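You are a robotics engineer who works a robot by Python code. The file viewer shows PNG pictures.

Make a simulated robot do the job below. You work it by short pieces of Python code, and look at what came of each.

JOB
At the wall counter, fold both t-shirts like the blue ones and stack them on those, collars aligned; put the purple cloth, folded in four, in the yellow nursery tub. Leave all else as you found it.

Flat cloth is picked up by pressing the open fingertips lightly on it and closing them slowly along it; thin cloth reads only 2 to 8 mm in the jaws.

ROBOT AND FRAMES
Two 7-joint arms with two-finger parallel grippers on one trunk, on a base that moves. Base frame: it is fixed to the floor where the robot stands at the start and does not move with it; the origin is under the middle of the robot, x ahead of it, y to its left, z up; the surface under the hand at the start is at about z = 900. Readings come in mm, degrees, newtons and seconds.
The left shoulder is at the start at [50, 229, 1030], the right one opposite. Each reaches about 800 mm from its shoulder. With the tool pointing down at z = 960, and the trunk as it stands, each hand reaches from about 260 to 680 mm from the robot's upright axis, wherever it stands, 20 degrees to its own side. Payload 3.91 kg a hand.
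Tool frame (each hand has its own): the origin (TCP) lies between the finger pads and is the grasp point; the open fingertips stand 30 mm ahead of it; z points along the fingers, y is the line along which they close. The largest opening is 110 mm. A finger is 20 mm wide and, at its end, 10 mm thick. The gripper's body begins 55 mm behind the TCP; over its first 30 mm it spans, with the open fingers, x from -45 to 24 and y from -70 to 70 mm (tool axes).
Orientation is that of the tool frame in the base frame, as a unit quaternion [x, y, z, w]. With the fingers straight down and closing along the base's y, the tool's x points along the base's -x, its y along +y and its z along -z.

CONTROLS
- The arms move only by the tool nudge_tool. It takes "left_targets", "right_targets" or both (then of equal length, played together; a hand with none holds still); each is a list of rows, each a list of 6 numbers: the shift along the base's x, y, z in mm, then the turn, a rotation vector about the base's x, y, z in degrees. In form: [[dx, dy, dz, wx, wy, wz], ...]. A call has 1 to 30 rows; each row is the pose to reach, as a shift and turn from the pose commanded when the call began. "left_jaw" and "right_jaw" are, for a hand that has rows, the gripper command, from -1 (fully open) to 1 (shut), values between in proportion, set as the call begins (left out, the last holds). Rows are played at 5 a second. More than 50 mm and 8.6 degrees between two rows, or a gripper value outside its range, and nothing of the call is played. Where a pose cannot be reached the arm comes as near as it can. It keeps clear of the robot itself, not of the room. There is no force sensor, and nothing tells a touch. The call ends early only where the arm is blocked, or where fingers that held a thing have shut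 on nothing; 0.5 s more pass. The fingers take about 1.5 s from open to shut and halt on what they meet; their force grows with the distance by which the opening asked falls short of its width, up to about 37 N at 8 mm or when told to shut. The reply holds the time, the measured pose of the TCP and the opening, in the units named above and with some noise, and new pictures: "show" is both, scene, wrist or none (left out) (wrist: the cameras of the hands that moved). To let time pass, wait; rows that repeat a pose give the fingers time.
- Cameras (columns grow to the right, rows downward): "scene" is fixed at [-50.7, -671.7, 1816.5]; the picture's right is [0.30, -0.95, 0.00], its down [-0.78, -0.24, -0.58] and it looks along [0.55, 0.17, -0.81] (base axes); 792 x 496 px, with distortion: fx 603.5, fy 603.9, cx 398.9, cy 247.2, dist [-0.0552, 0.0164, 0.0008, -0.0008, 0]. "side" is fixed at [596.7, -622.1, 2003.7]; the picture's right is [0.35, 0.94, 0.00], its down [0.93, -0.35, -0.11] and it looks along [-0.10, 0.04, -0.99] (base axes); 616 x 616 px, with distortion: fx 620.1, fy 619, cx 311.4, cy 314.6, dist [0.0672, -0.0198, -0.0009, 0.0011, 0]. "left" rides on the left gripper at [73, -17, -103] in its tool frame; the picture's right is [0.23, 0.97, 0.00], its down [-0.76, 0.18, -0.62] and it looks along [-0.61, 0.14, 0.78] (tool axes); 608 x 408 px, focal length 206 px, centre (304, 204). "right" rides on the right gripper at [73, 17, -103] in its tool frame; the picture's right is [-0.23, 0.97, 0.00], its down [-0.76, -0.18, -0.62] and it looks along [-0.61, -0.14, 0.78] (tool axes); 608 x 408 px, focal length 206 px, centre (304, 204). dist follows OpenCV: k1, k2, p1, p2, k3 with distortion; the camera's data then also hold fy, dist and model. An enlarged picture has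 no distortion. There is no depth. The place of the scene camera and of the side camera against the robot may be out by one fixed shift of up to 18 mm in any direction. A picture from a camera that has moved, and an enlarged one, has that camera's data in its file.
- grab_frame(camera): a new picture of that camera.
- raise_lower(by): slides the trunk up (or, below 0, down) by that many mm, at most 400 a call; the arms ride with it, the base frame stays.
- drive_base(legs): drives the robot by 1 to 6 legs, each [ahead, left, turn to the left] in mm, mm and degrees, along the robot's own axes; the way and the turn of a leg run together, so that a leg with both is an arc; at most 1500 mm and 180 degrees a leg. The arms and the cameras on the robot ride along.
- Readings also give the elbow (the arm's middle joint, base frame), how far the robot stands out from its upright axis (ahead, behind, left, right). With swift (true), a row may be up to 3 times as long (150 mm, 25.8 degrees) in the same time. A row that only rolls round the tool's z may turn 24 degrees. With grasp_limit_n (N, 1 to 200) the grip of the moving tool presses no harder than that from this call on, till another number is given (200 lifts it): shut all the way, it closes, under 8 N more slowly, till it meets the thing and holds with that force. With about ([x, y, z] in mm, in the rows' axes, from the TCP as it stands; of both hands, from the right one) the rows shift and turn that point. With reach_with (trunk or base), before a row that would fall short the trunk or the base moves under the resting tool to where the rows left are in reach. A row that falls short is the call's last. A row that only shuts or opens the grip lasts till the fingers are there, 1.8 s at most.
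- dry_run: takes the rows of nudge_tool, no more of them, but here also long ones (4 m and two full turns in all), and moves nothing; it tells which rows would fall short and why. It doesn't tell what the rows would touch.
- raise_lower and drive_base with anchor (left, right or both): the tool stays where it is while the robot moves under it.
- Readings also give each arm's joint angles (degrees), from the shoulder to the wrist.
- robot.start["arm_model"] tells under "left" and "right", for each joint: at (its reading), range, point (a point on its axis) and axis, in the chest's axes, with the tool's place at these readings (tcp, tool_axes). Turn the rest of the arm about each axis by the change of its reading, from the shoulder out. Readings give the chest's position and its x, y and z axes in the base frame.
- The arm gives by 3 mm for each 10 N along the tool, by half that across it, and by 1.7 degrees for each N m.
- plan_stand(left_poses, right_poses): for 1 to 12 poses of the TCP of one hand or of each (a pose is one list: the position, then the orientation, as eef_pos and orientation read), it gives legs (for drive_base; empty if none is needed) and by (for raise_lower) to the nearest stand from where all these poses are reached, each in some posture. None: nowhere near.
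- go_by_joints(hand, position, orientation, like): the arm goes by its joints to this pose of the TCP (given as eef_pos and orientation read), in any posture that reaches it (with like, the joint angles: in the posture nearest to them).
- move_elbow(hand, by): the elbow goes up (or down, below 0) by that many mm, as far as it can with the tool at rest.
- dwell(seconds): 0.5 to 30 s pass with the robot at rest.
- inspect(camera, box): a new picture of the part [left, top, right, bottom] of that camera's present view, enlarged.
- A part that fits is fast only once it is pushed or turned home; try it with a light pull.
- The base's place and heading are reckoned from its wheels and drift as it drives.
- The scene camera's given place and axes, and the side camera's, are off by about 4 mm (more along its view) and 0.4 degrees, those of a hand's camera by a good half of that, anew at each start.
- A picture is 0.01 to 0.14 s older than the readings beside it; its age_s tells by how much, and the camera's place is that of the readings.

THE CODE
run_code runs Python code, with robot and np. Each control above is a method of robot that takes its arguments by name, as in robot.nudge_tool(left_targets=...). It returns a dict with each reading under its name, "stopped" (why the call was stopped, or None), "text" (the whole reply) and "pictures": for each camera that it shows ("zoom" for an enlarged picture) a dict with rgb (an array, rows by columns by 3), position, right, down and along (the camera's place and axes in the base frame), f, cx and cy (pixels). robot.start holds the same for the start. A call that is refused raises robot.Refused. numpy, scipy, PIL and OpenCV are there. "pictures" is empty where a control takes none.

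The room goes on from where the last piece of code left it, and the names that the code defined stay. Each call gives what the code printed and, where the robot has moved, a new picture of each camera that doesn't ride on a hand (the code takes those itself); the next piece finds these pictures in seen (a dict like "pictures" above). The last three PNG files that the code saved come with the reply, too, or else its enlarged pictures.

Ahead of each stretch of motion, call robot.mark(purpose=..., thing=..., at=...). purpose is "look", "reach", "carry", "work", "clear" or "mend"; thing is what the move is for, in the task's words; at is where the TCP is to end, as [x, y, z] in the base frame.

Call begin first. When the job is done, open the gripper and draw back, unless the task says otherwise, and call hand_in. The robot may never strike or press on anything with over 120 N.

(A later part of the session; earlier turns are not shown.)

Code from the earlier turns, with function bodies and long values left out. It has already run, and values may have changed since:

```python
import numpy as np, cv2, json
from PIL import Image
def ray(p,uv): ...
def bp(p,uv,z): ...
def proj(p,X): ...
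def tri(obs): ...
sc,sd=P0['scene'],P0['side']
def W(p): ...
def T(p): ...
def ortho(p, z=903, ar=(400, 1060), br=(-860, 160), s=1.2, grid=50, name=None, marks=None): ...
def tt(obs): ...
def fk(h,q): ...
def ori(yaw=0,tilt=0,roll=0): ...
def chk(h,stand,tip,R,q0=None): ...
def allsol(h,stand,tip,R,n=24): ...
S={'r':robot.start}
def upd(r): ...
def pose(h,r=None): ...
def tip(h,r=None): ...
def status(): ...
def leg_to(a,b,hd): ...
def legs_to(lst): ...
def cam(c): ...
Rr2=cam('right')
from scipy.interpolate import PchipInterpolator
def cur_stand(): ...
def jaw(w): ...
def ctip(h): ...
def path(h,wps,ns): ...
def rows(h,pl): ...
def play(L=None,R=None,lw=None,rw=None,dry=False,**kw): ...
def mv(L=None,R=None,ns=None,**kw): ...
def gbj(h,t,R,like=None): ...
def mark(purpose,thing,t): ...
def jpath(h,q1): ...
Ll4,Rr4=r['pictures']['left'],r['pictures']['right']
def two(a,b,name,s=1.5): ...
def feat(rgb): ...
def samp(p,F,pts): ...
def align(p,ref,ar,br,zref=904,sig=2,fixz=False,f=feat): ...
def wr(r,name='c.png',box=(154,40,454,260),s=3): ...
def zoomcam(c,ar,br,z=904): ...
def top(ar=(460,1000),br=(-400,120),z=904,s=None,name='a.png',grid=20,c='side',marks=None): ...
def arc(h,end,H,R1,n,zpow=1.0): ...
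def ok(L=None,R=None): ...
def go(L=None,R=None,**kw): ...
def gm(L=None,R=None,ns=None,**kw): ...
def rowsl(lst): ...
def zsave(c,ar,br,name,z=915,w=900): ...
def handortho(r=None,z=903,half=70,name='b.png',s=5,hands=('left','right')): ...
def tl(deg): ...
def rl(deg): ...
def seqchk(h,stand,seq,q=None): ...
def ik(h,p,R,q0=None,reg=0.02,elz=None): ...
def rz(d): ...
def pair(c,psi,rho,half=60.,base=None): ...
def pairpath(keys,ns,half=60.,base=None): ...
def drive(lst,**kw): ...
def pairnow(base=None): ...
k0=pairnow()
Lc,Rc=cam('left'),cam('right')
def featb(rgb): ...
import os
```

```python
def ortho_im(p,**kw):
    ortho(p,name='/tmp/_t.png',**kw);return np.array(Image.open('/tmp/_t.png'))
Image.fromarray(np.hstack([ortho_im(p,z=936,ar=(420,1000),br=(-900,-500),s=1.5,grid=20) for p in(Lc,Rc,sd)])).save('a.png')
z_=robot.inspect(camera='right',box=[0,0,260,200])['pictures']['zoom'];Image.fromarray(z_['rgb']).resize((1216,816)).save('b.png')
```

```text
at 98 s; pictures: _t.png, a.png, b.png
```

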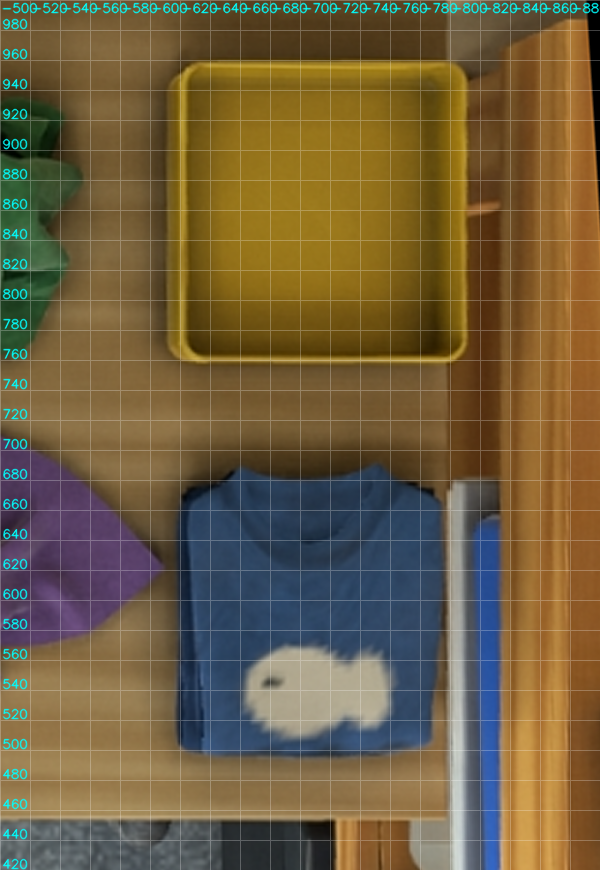

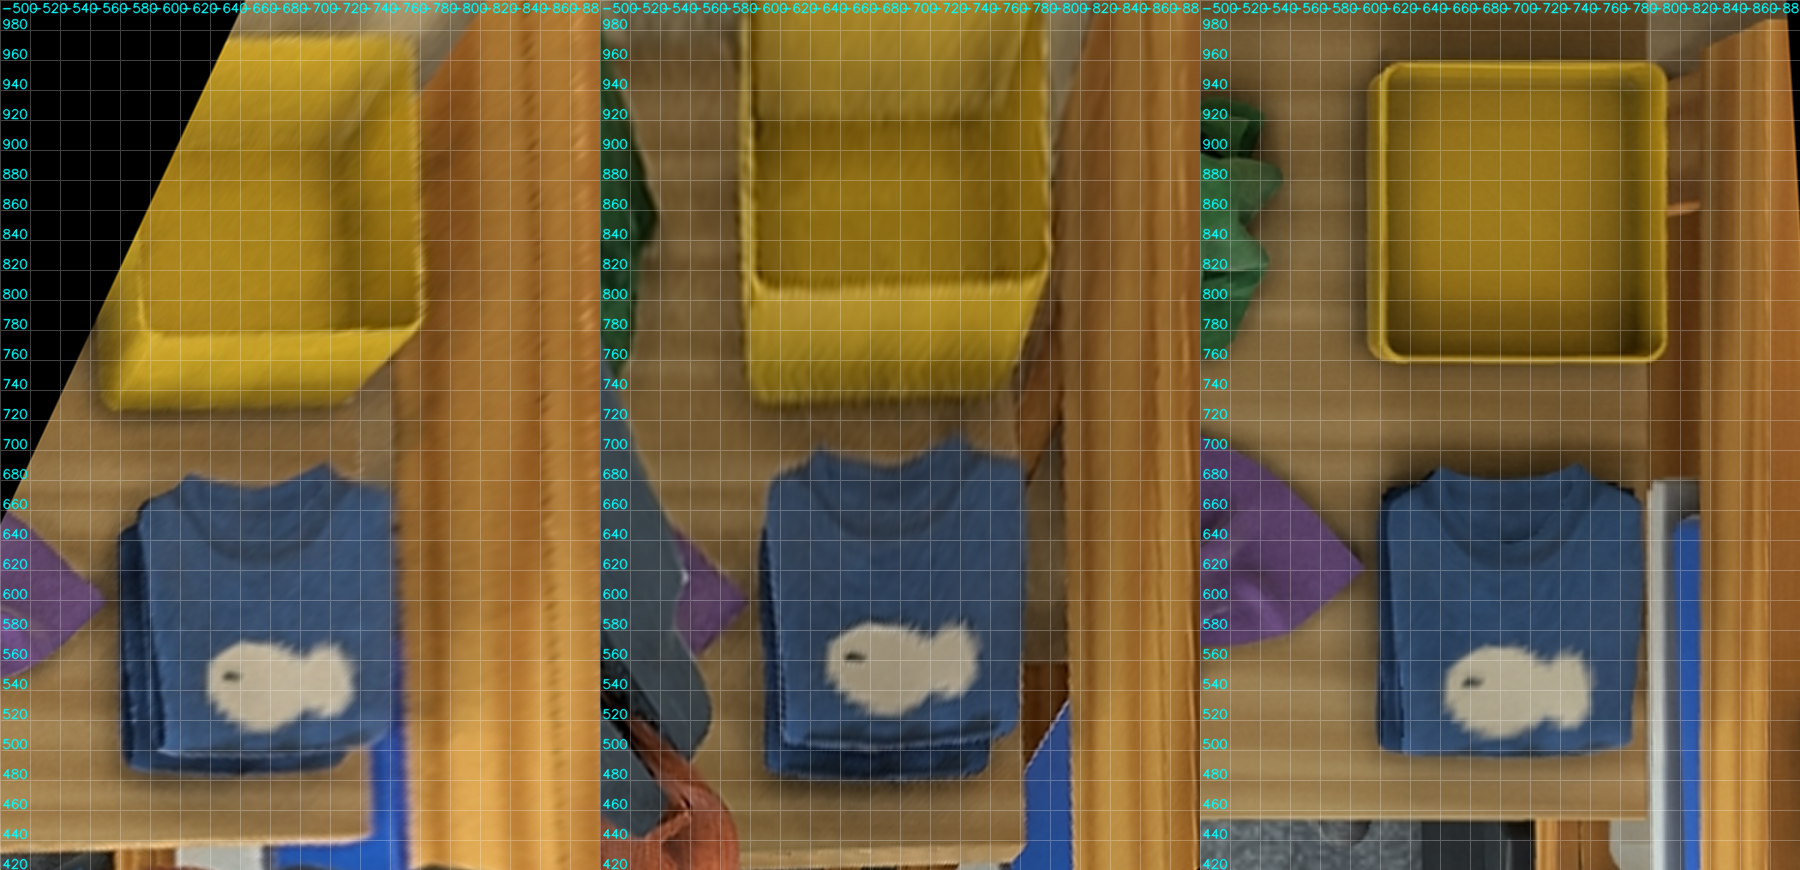

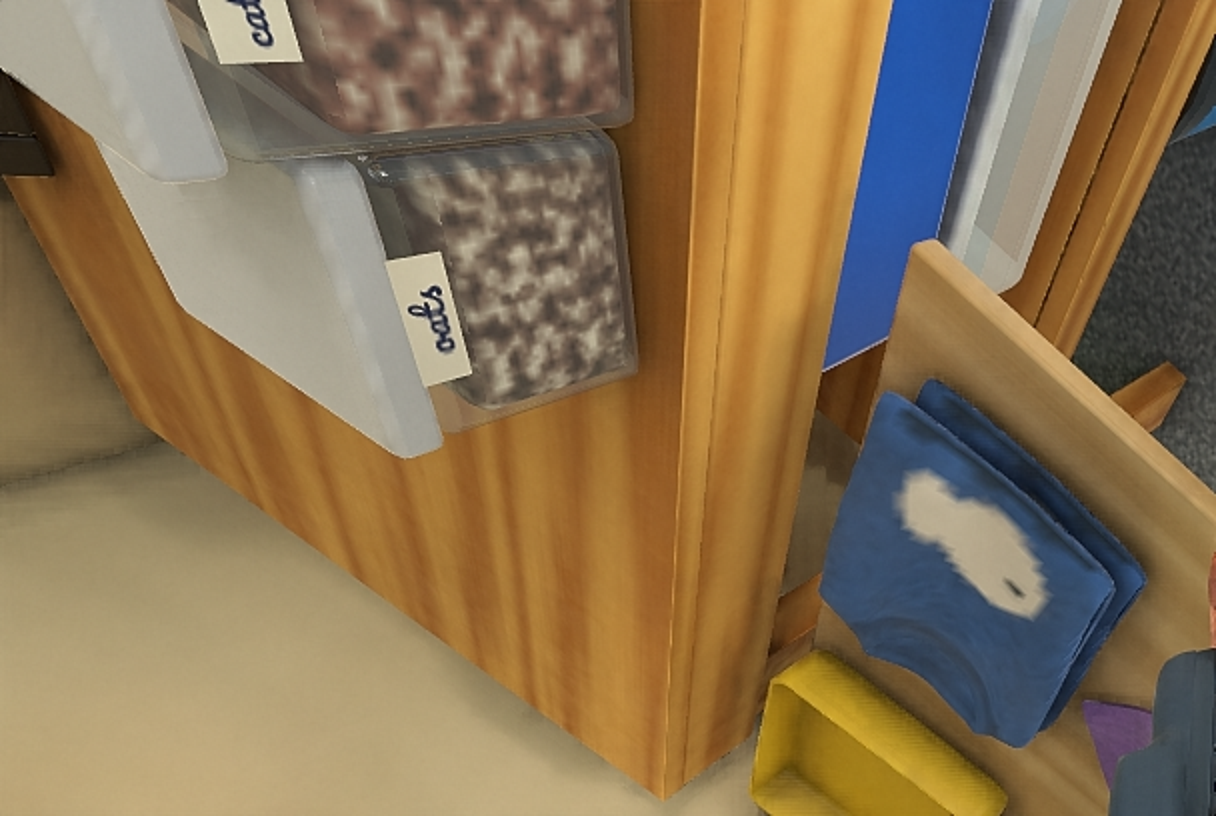

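```python
def pair2(k):
    c=np.array(k[:3],float);psi,rho,half,lam=k[3:7];d=rz(psi)@np.array([half,0,0]);M=rz(psi)@rl(rho)@tl(lam)
    return (c+d,M@ori(180)),(c-d,M@ori(0))
def pp(keys,ns):
    keys=np.array(keys,float);ts=np.r_[0,np.cumsum(ns)];K=PchipInterpolator(ts,keys)(np.arange(1,ts[-1]+1));L=[];R=[]
    for k in K:
        l,r_=pair2(k);L.append((l[0]-30*l[1][:,2],l[1]));R.append((r_[0]-30*r_[1][:,2],r_[1]))
    return L,R
k0=(*pairnow(),0);print(np.round(k0,1))
K1=(690,-686,1160,91,-55,60.3,-9)
Lp,Rp=pp([k0,(530,-620,1185,76,-42,60.3,-5),K1],[7,6])
r=go(Lp,Rp,show='wrist');Lc,Rc=r['pictures']['left'],r['pictures']['right'];two(Lc['rgb'],Rc['rgb'],'c.png')
Image.fromarray(np.hstack([ortho_im(p,z=936,ar=(450,850),br=(-850,-550),s=2,grid=25) for p in(Lc,Rc,sd)])).save('a.png')
status()
```

```text
[ 322.8 -510.2 1190.8   50.3  -23.9   60.     0. ]
left tip [ 689.  -625.7 1159.3] err [ 0.   0.1 -0.7] w 5.0 q [125, -1, -127, 73, 80, -81, 21]
right tip [ 691.7 -746.7 1160.3] err [ 0.8 -0.4  0.4] w 5.0 q [99, 13, -88, 55, 89, -44, -90]
left tip [ 689.  -625.7 1159.3] dir [ 0.81 -0.14 -0.57] y [0.57 0.01 0.82] w 5.0 q [ 125.   -1. -127.   73.   80.  -81.   21.] el [ 553. -306. 1359.]
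right tip [ 691.7 -746.7 1160.3] dir [ 0.81 -0.14 -0.57] y [-0.58 -0.01 -0.82] w 5.0 q [ 99.  13. -88.  55.  89. -44. -90.] el [ 220. -668. 1239.]
t 101.4 stand [ 191.4 -217.3] -47.4 chest z 1190.7 out [740.0, 300.0, 300.0, 340.0]
at 102 s; pictures: scene, side, c.png, _t.png, a.png
```

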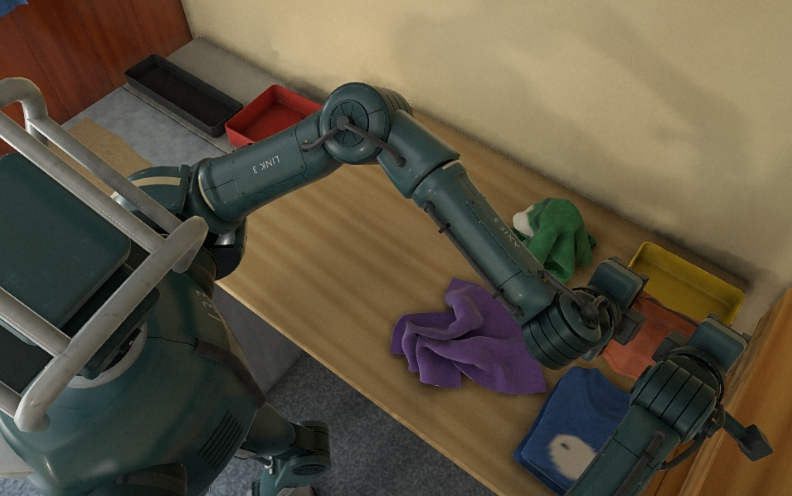

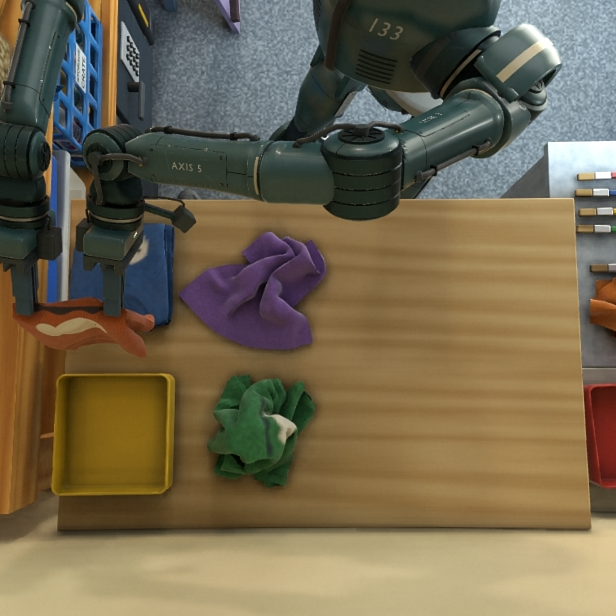

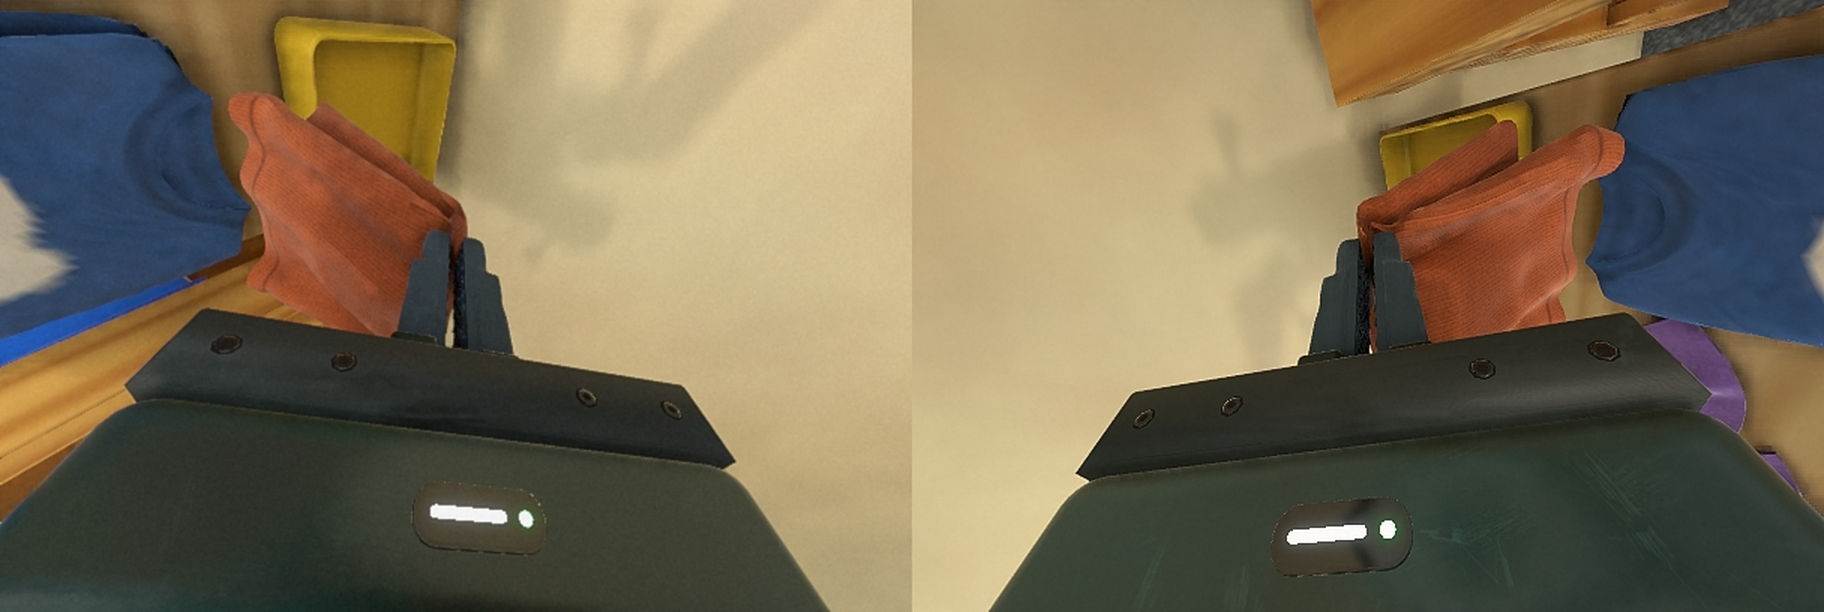

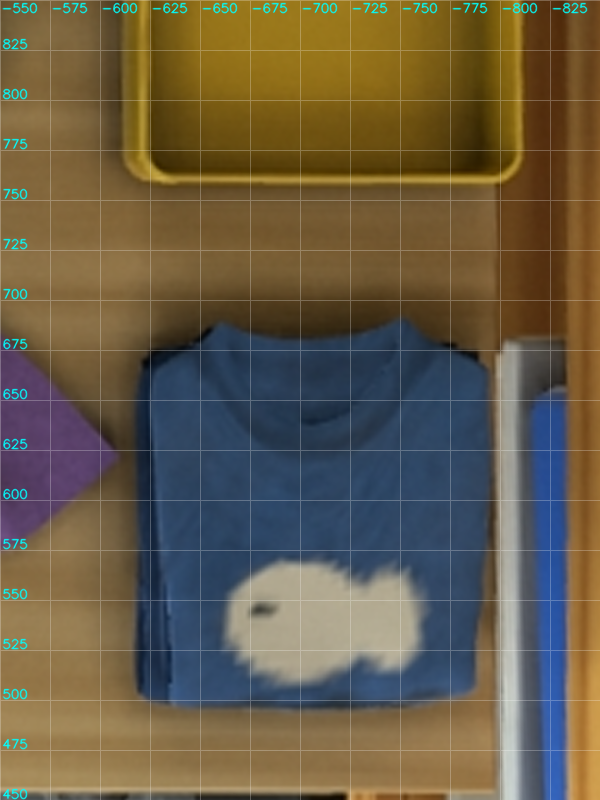

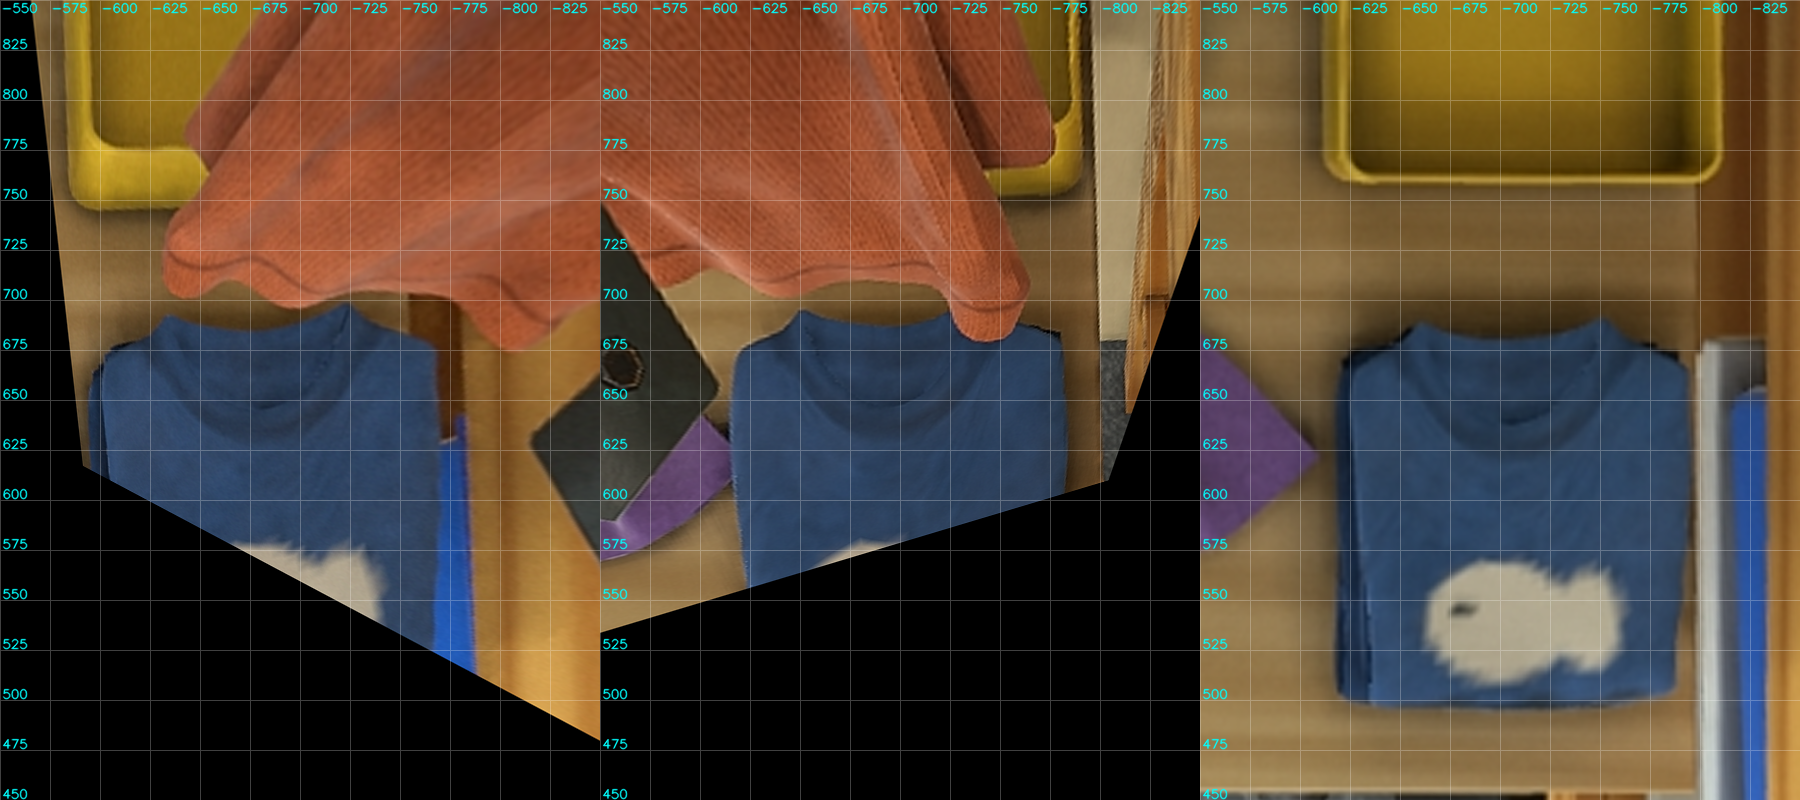

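```python
def ortho_im(p,**kw):
    ortho(p,name='/tmp/_t.bmp',**kw);return np.array(Image.open('/tmp/_t.bmp'))
zz=robot.inspect(camera='side',box=[0,230,190,420])['pictures']['zoom']
im=zz['rgb'].copy()
for h in('left','right'):
    p,R=pose(h)
    for sx in(-10,10):
        for sy in (-12,12):
            u=proj(zz,W(p+R@np.array([sx,sy,30])));cv2.circle(im,(int(u[0]),int(u[1])),2,(255,255,0),-1)
Image.fromarray(im).resize((1232,1232)).save('a.png')
print('hem near-left corner',tt([(Lc,(160,64)),(Rc,(433,208))]))
print('hem right corner',tt([(Lc,(170,188)),(Rc,(466,86))]))
```

```text
hem near-left corner (array([ 690.8, -618.5,  978.6]), [1.0, 1.0])
hem right corner (array([ 667.9, -765.6,  982.7]), [2.2, 2.2])
at 104 s; pictures: a.png
```

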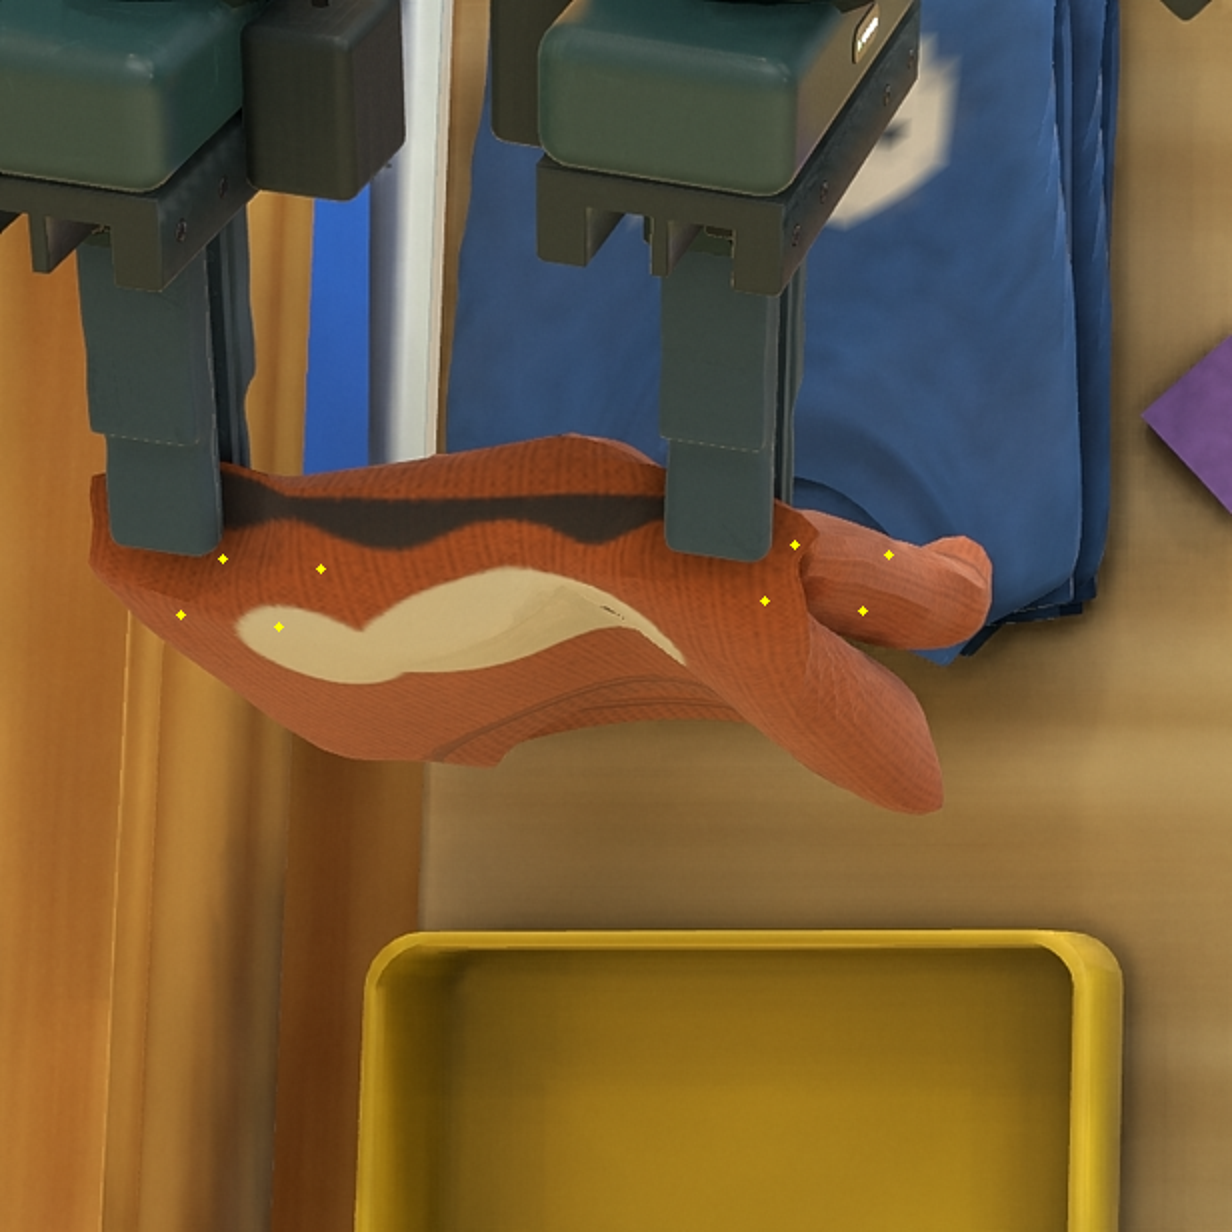

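```python
K2=(528,-688,958,92,-40,60.3,-9)
Lp,Rp=pp([K1,(712,-688,1122,92,-57,60.3,-9),(680,-688,1095,92,-55,60.3,-9),(605,-688,1040,92,-50,60.3,-9),(540,-688,978,92,-43,60.3,-9),K2],[3,2,4,4,2])
r=go(Lp,Rp,show='wrist');wr(r,box=(0,0,608,300),s=1.5)
top(ar=(440,800),br=(-860,-560),z=950);
```

```text
left tip [ 525.3 -628.   958. ] err [-0.7 -0.1  0. ] w 4.8 q [103, -11, -118, 78, 75, -85, 46]
right tip [ 530.4 -748.4  957.6] err [ 0.3 -0.1 -0.4] w 5.0 q [88, 39, -100, 90, 73, -40, -76]
at 107 s; pictures: scene, side, c.png, a.png
```

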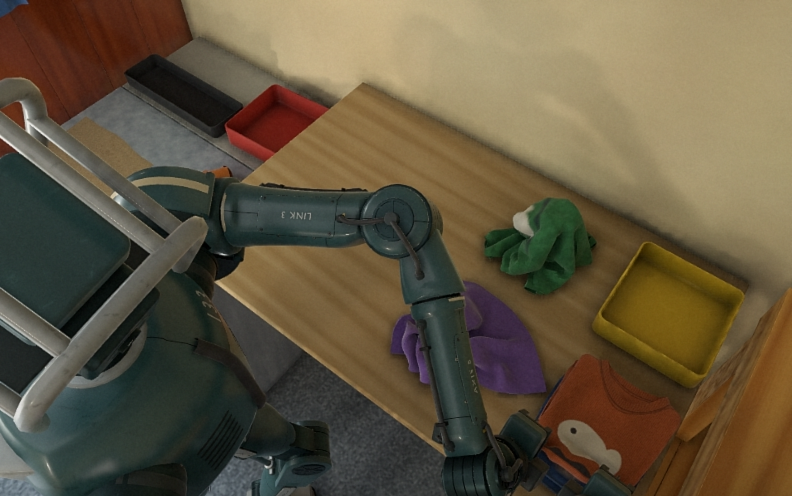

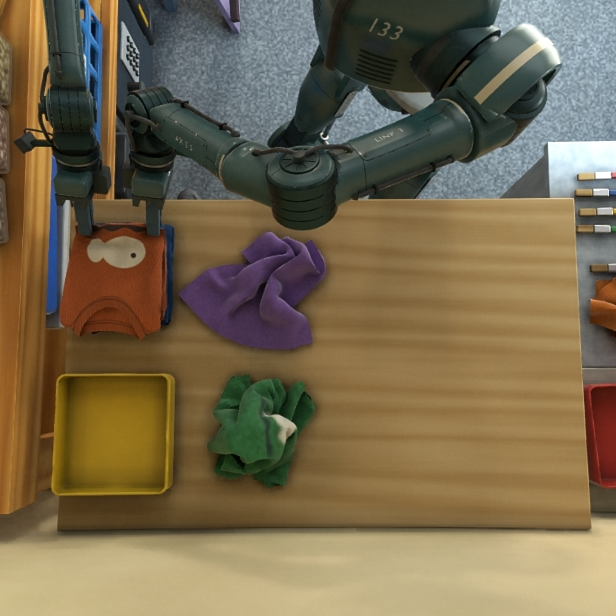

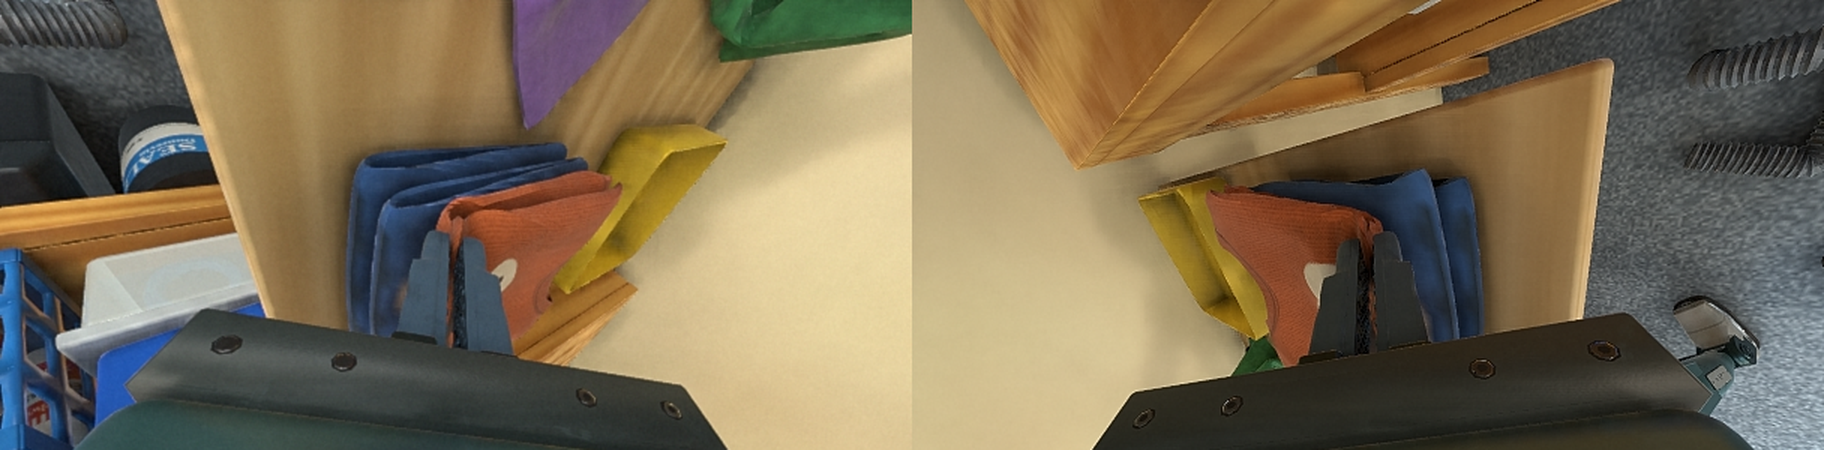

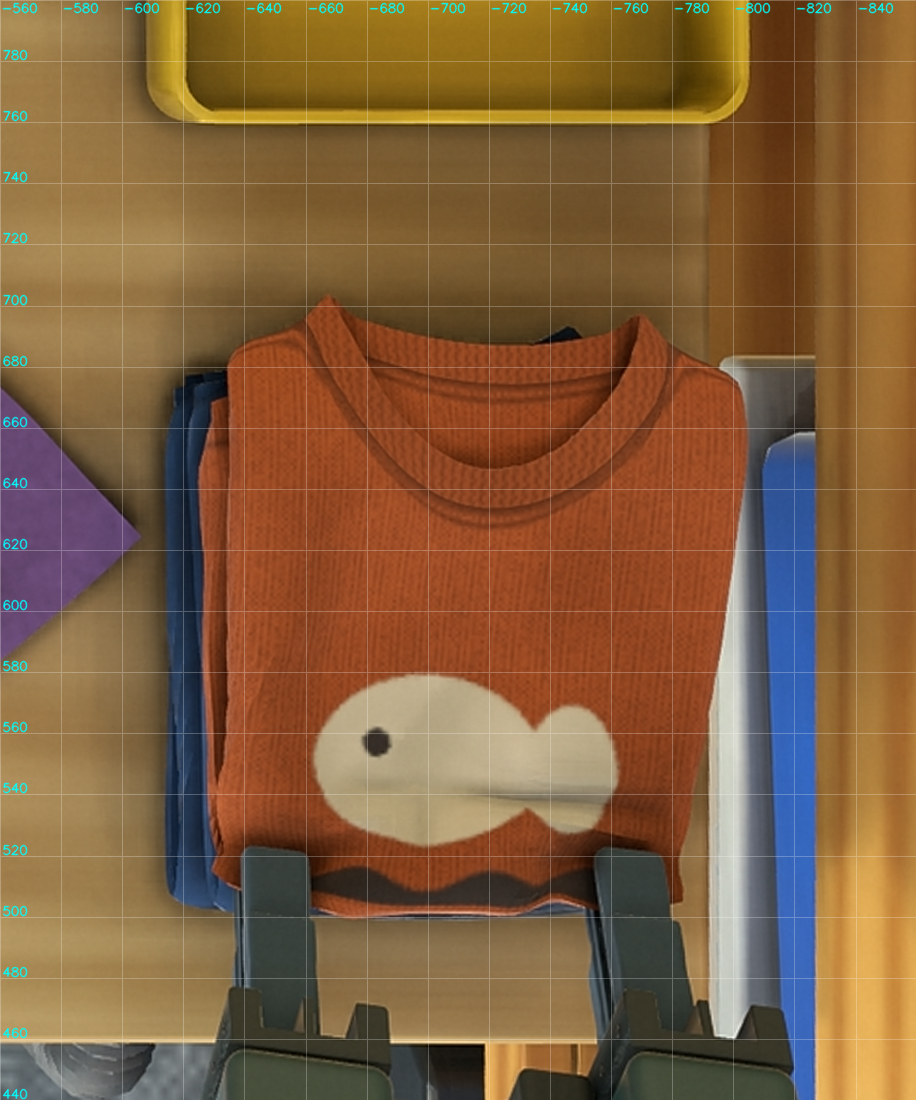

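```python
K3=(521,-685,953,94.5,-40,60.3,-9)
r=go(*pp([K2,K3],[3]))
mark('clear','orange t-shirt',(470,-670,1020))
K4=(478,-675,1015,94,-32,64,-9)
r=go(*pp([K3,(519,-685,956,94.5,-40,60.3,-9),(490,-683,975,94.5,-38,60.3,-9),K4],[2,3,3]),lw=22,rw=22,show='wrist');wr(r,box=(0,0,608,300),s=1.5)
top(ar=(440,800),br=(-860,-560),z=958);
```

```text
left tip [ 516.  -625.2  953.6] err [-0.3 -0.2  0.5] w 5.0 q [102, -12, -118, 76, 76, -87, 49]
right tip [ 526.4 -746.1  953.8] err [ 0.6 -1.   0.8] w 5.0 q [88, 39, -100, 90, 76, -39, -81]
left tip [ 473.4 -611.  1014.9] err [-0.2  0.1 -0.1] w 22.0 q [108, -9, -108, 82, 84, -91, 48]
right tip [ 482.2 -739.3 1014.7] err [-0.2 -0.5 -0.2] w 22.0 q [98, 44, -99, 97, 83, -55, -82]
at 111 s; pictures: scene, side, c.png, a.png
```

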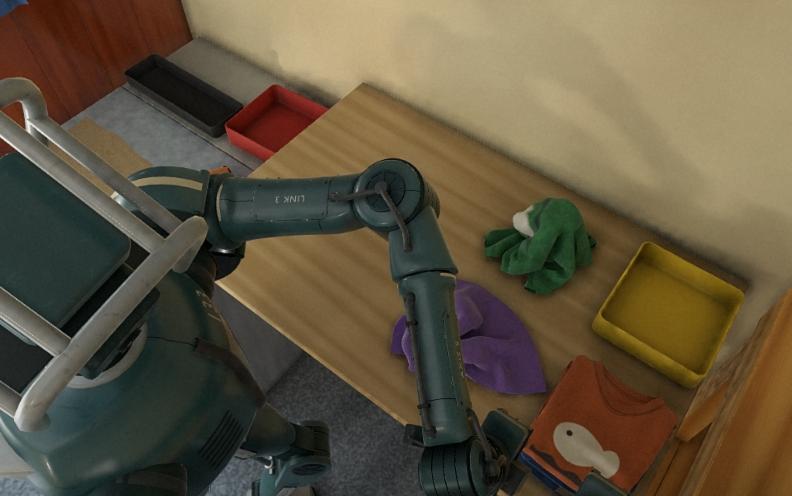

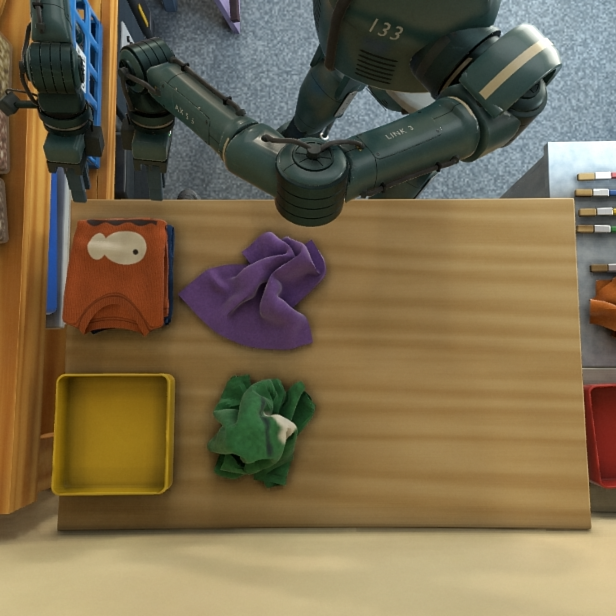

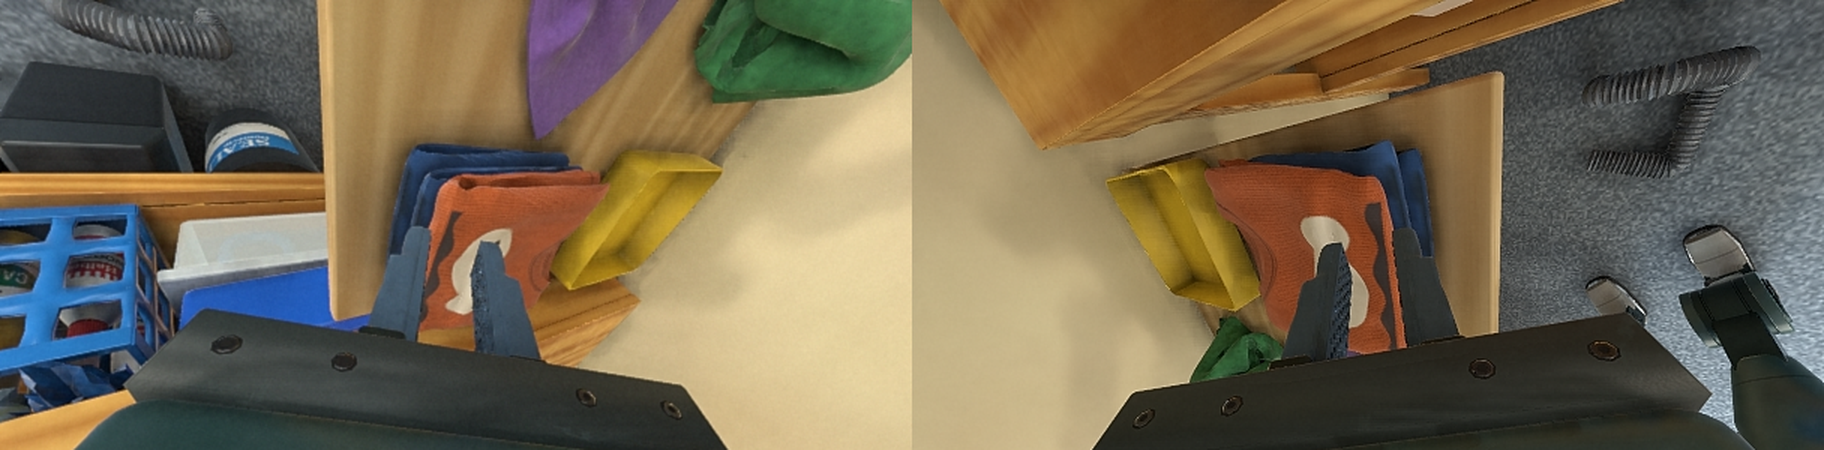

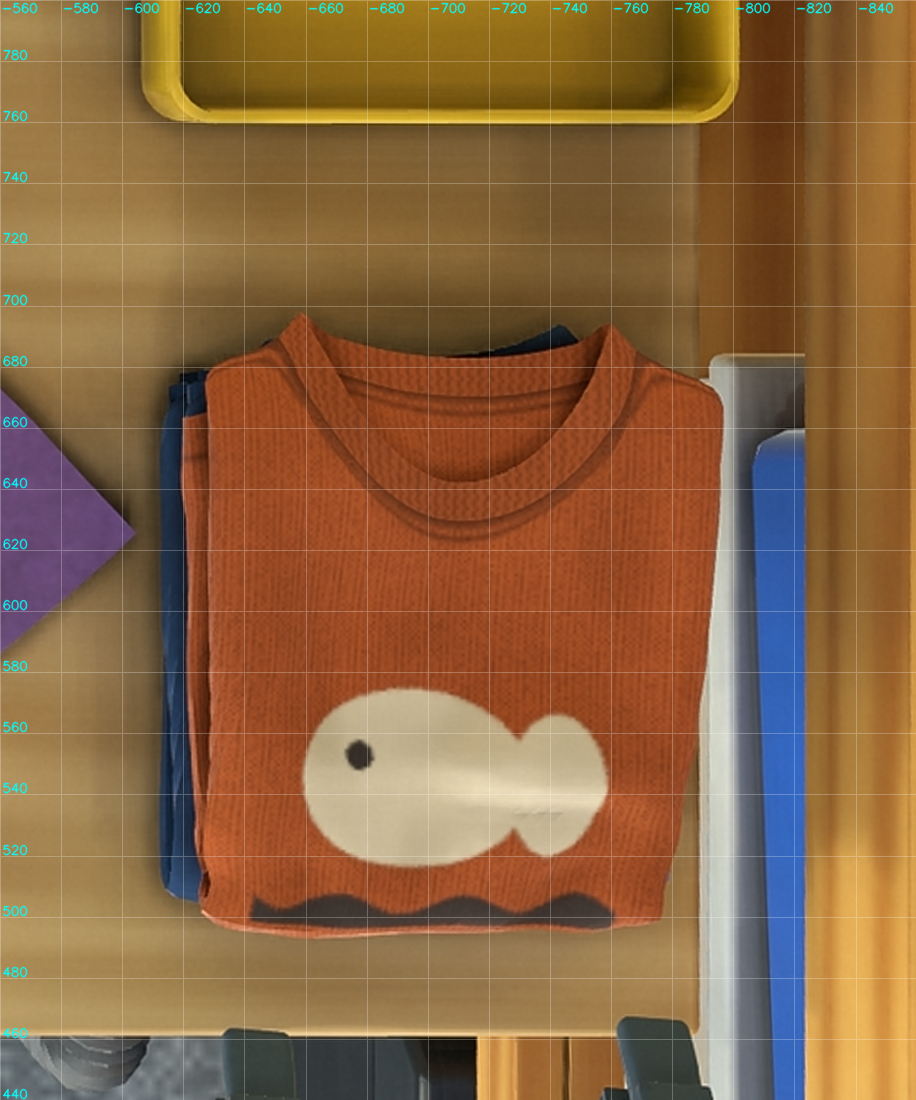

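```python
gA=zoomcam('side',(750,970),(-575,-355),930);gB=zoomcam('scene',(750,1000),(-560,-370),930)
ortho(gA,z=920,ar=(740,980),br=(-580,-340),s=5,grid=20,name='a.png')
Image.fromarray(gB['rgb']).resize((1584,992),Image.LANCZOS).save('b.png')
im=np.hstack([Rr4['rgb'][10:330,0:240],np.zeros((320,5,3),np.uint8),r['pictures']['left']['rgb'][0:320,368:608]]);Image.fromarray(im).resize((im.shape[1]*3,im.shape[0]*3),Image.LANCZOS).save('c.png')
```

```text
at 111 s; pictures: a.png, b.png, c.png
```

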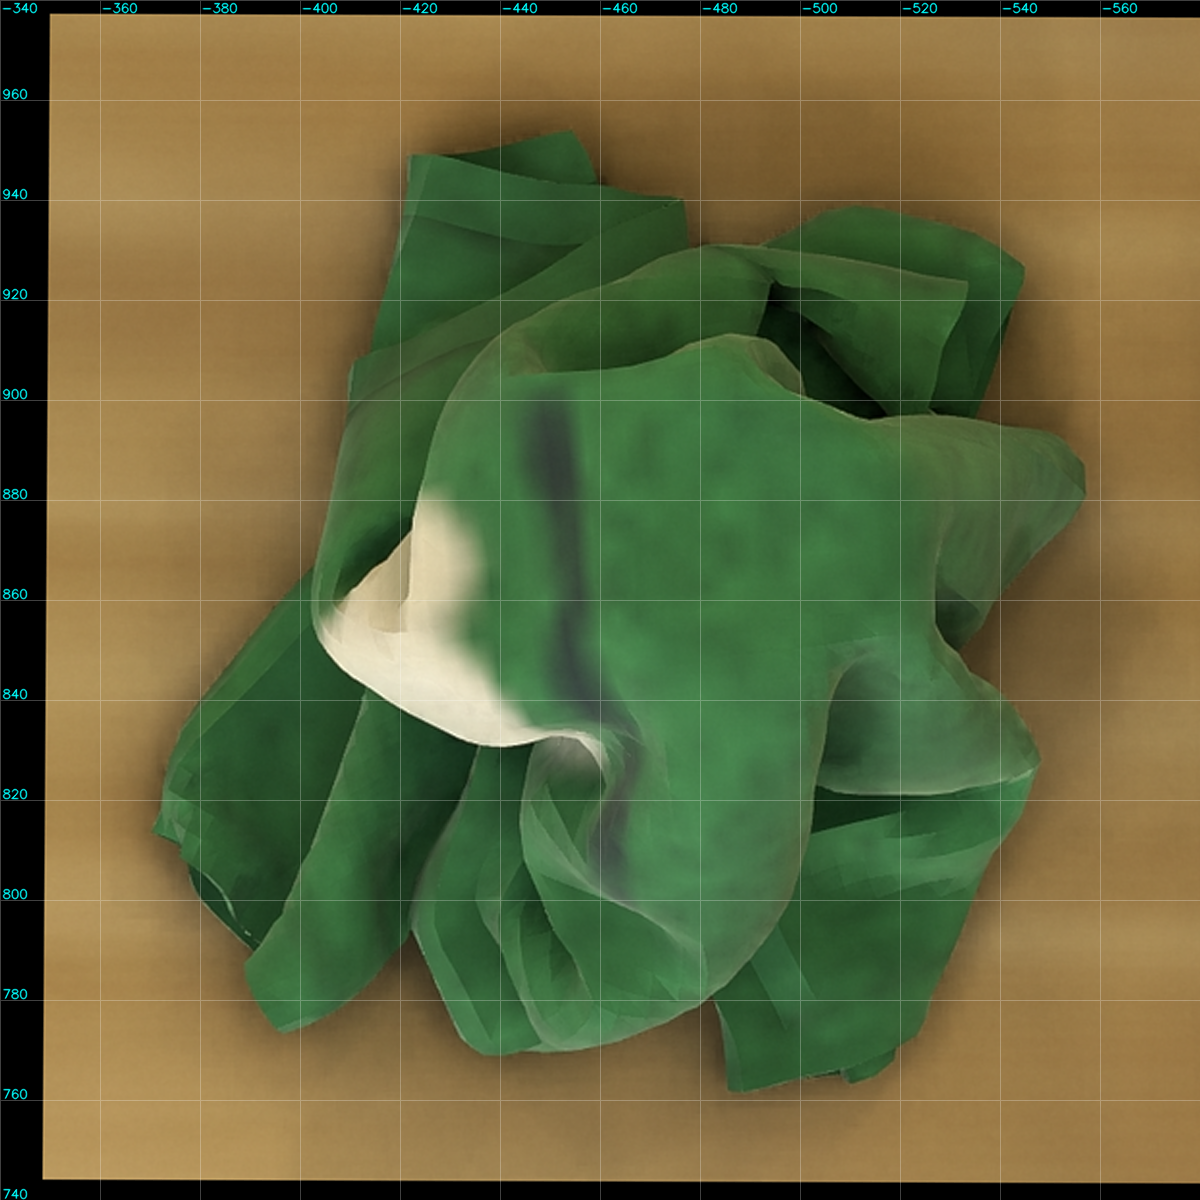

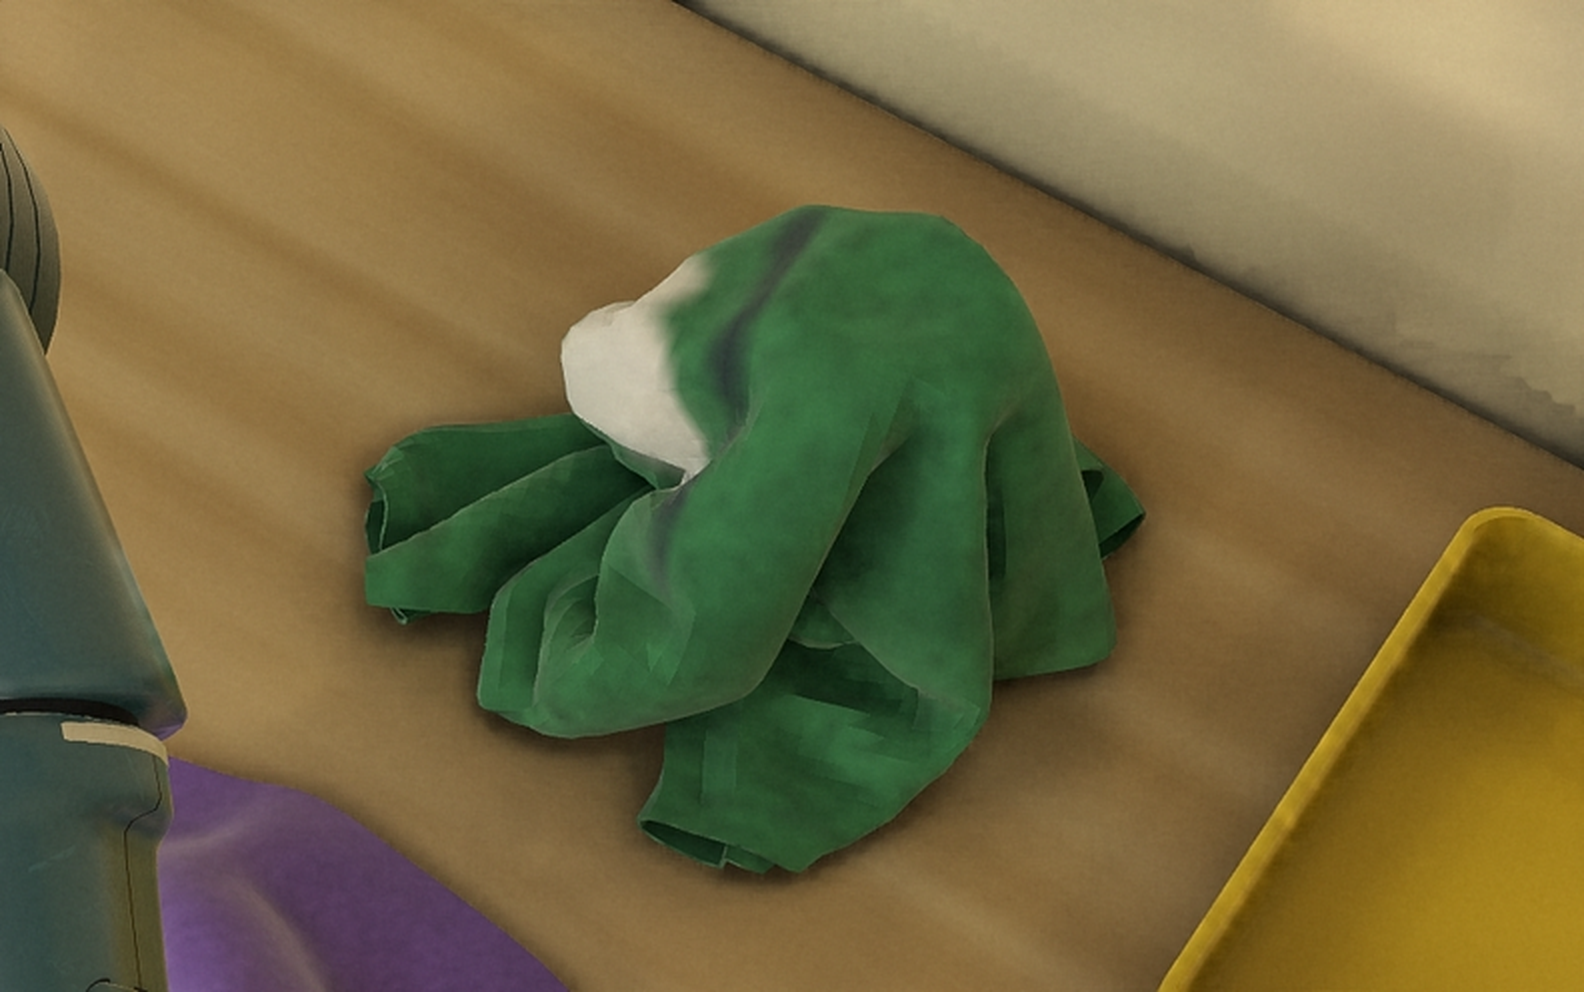

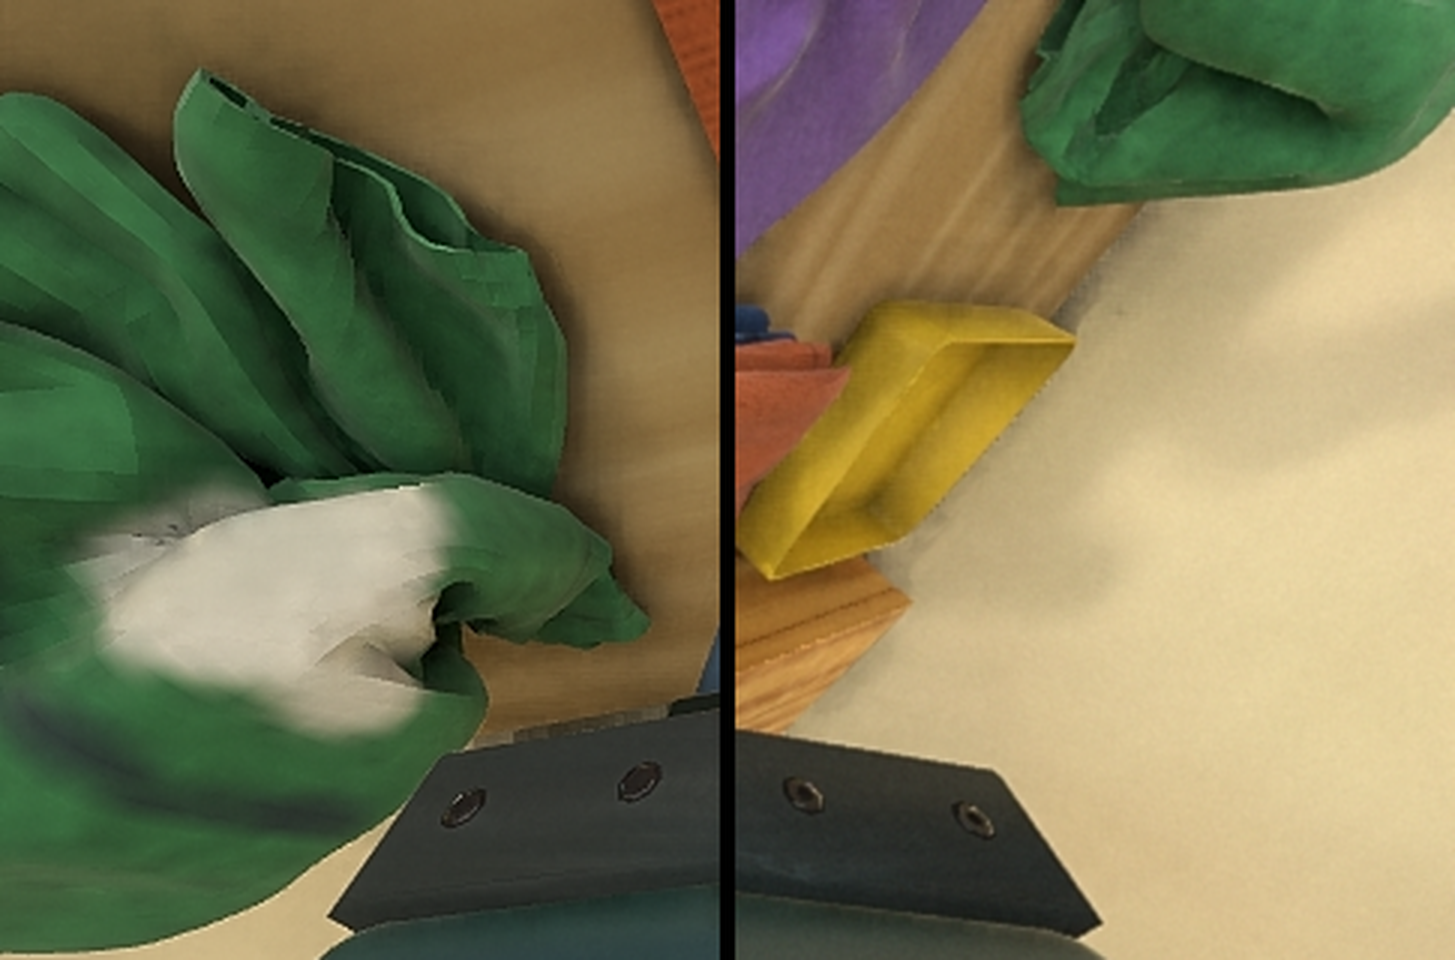

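```python
mark('reach','green t-shirt',(810,-370,915))
r=drive([(215,-205,0)])
Lc,Rc=cam('left'),cam('right');two(Lc['rgb'],Rc['rgb'],'c.png')
```

```text
left tip [ 689.5 -285.8 1014.9] dir [ 0.46  0.29 -0.84] y [0.56 0.64 0.53] w 22.0 q [ 108.   -9. -108.   82.   83.  -91.   48.] el [ 559.  -62. 1281.]
right tip [ 786.8 -370.8 1014.9] dir [ 0.46  0.29 -0.84] y [-0.56 -0.64 -0.53] w 22.0 q [ 98.  44. -99.  97.  83. -55. -82.] el [ 476. -648. 1220.]
t 113.1 stand [ 208.1 -206.3] -2.7 chest z 1190.6 out [600.0, 300.0, 300.0, 500.0]
at 113 s; pictures: scene, side, c.png
```

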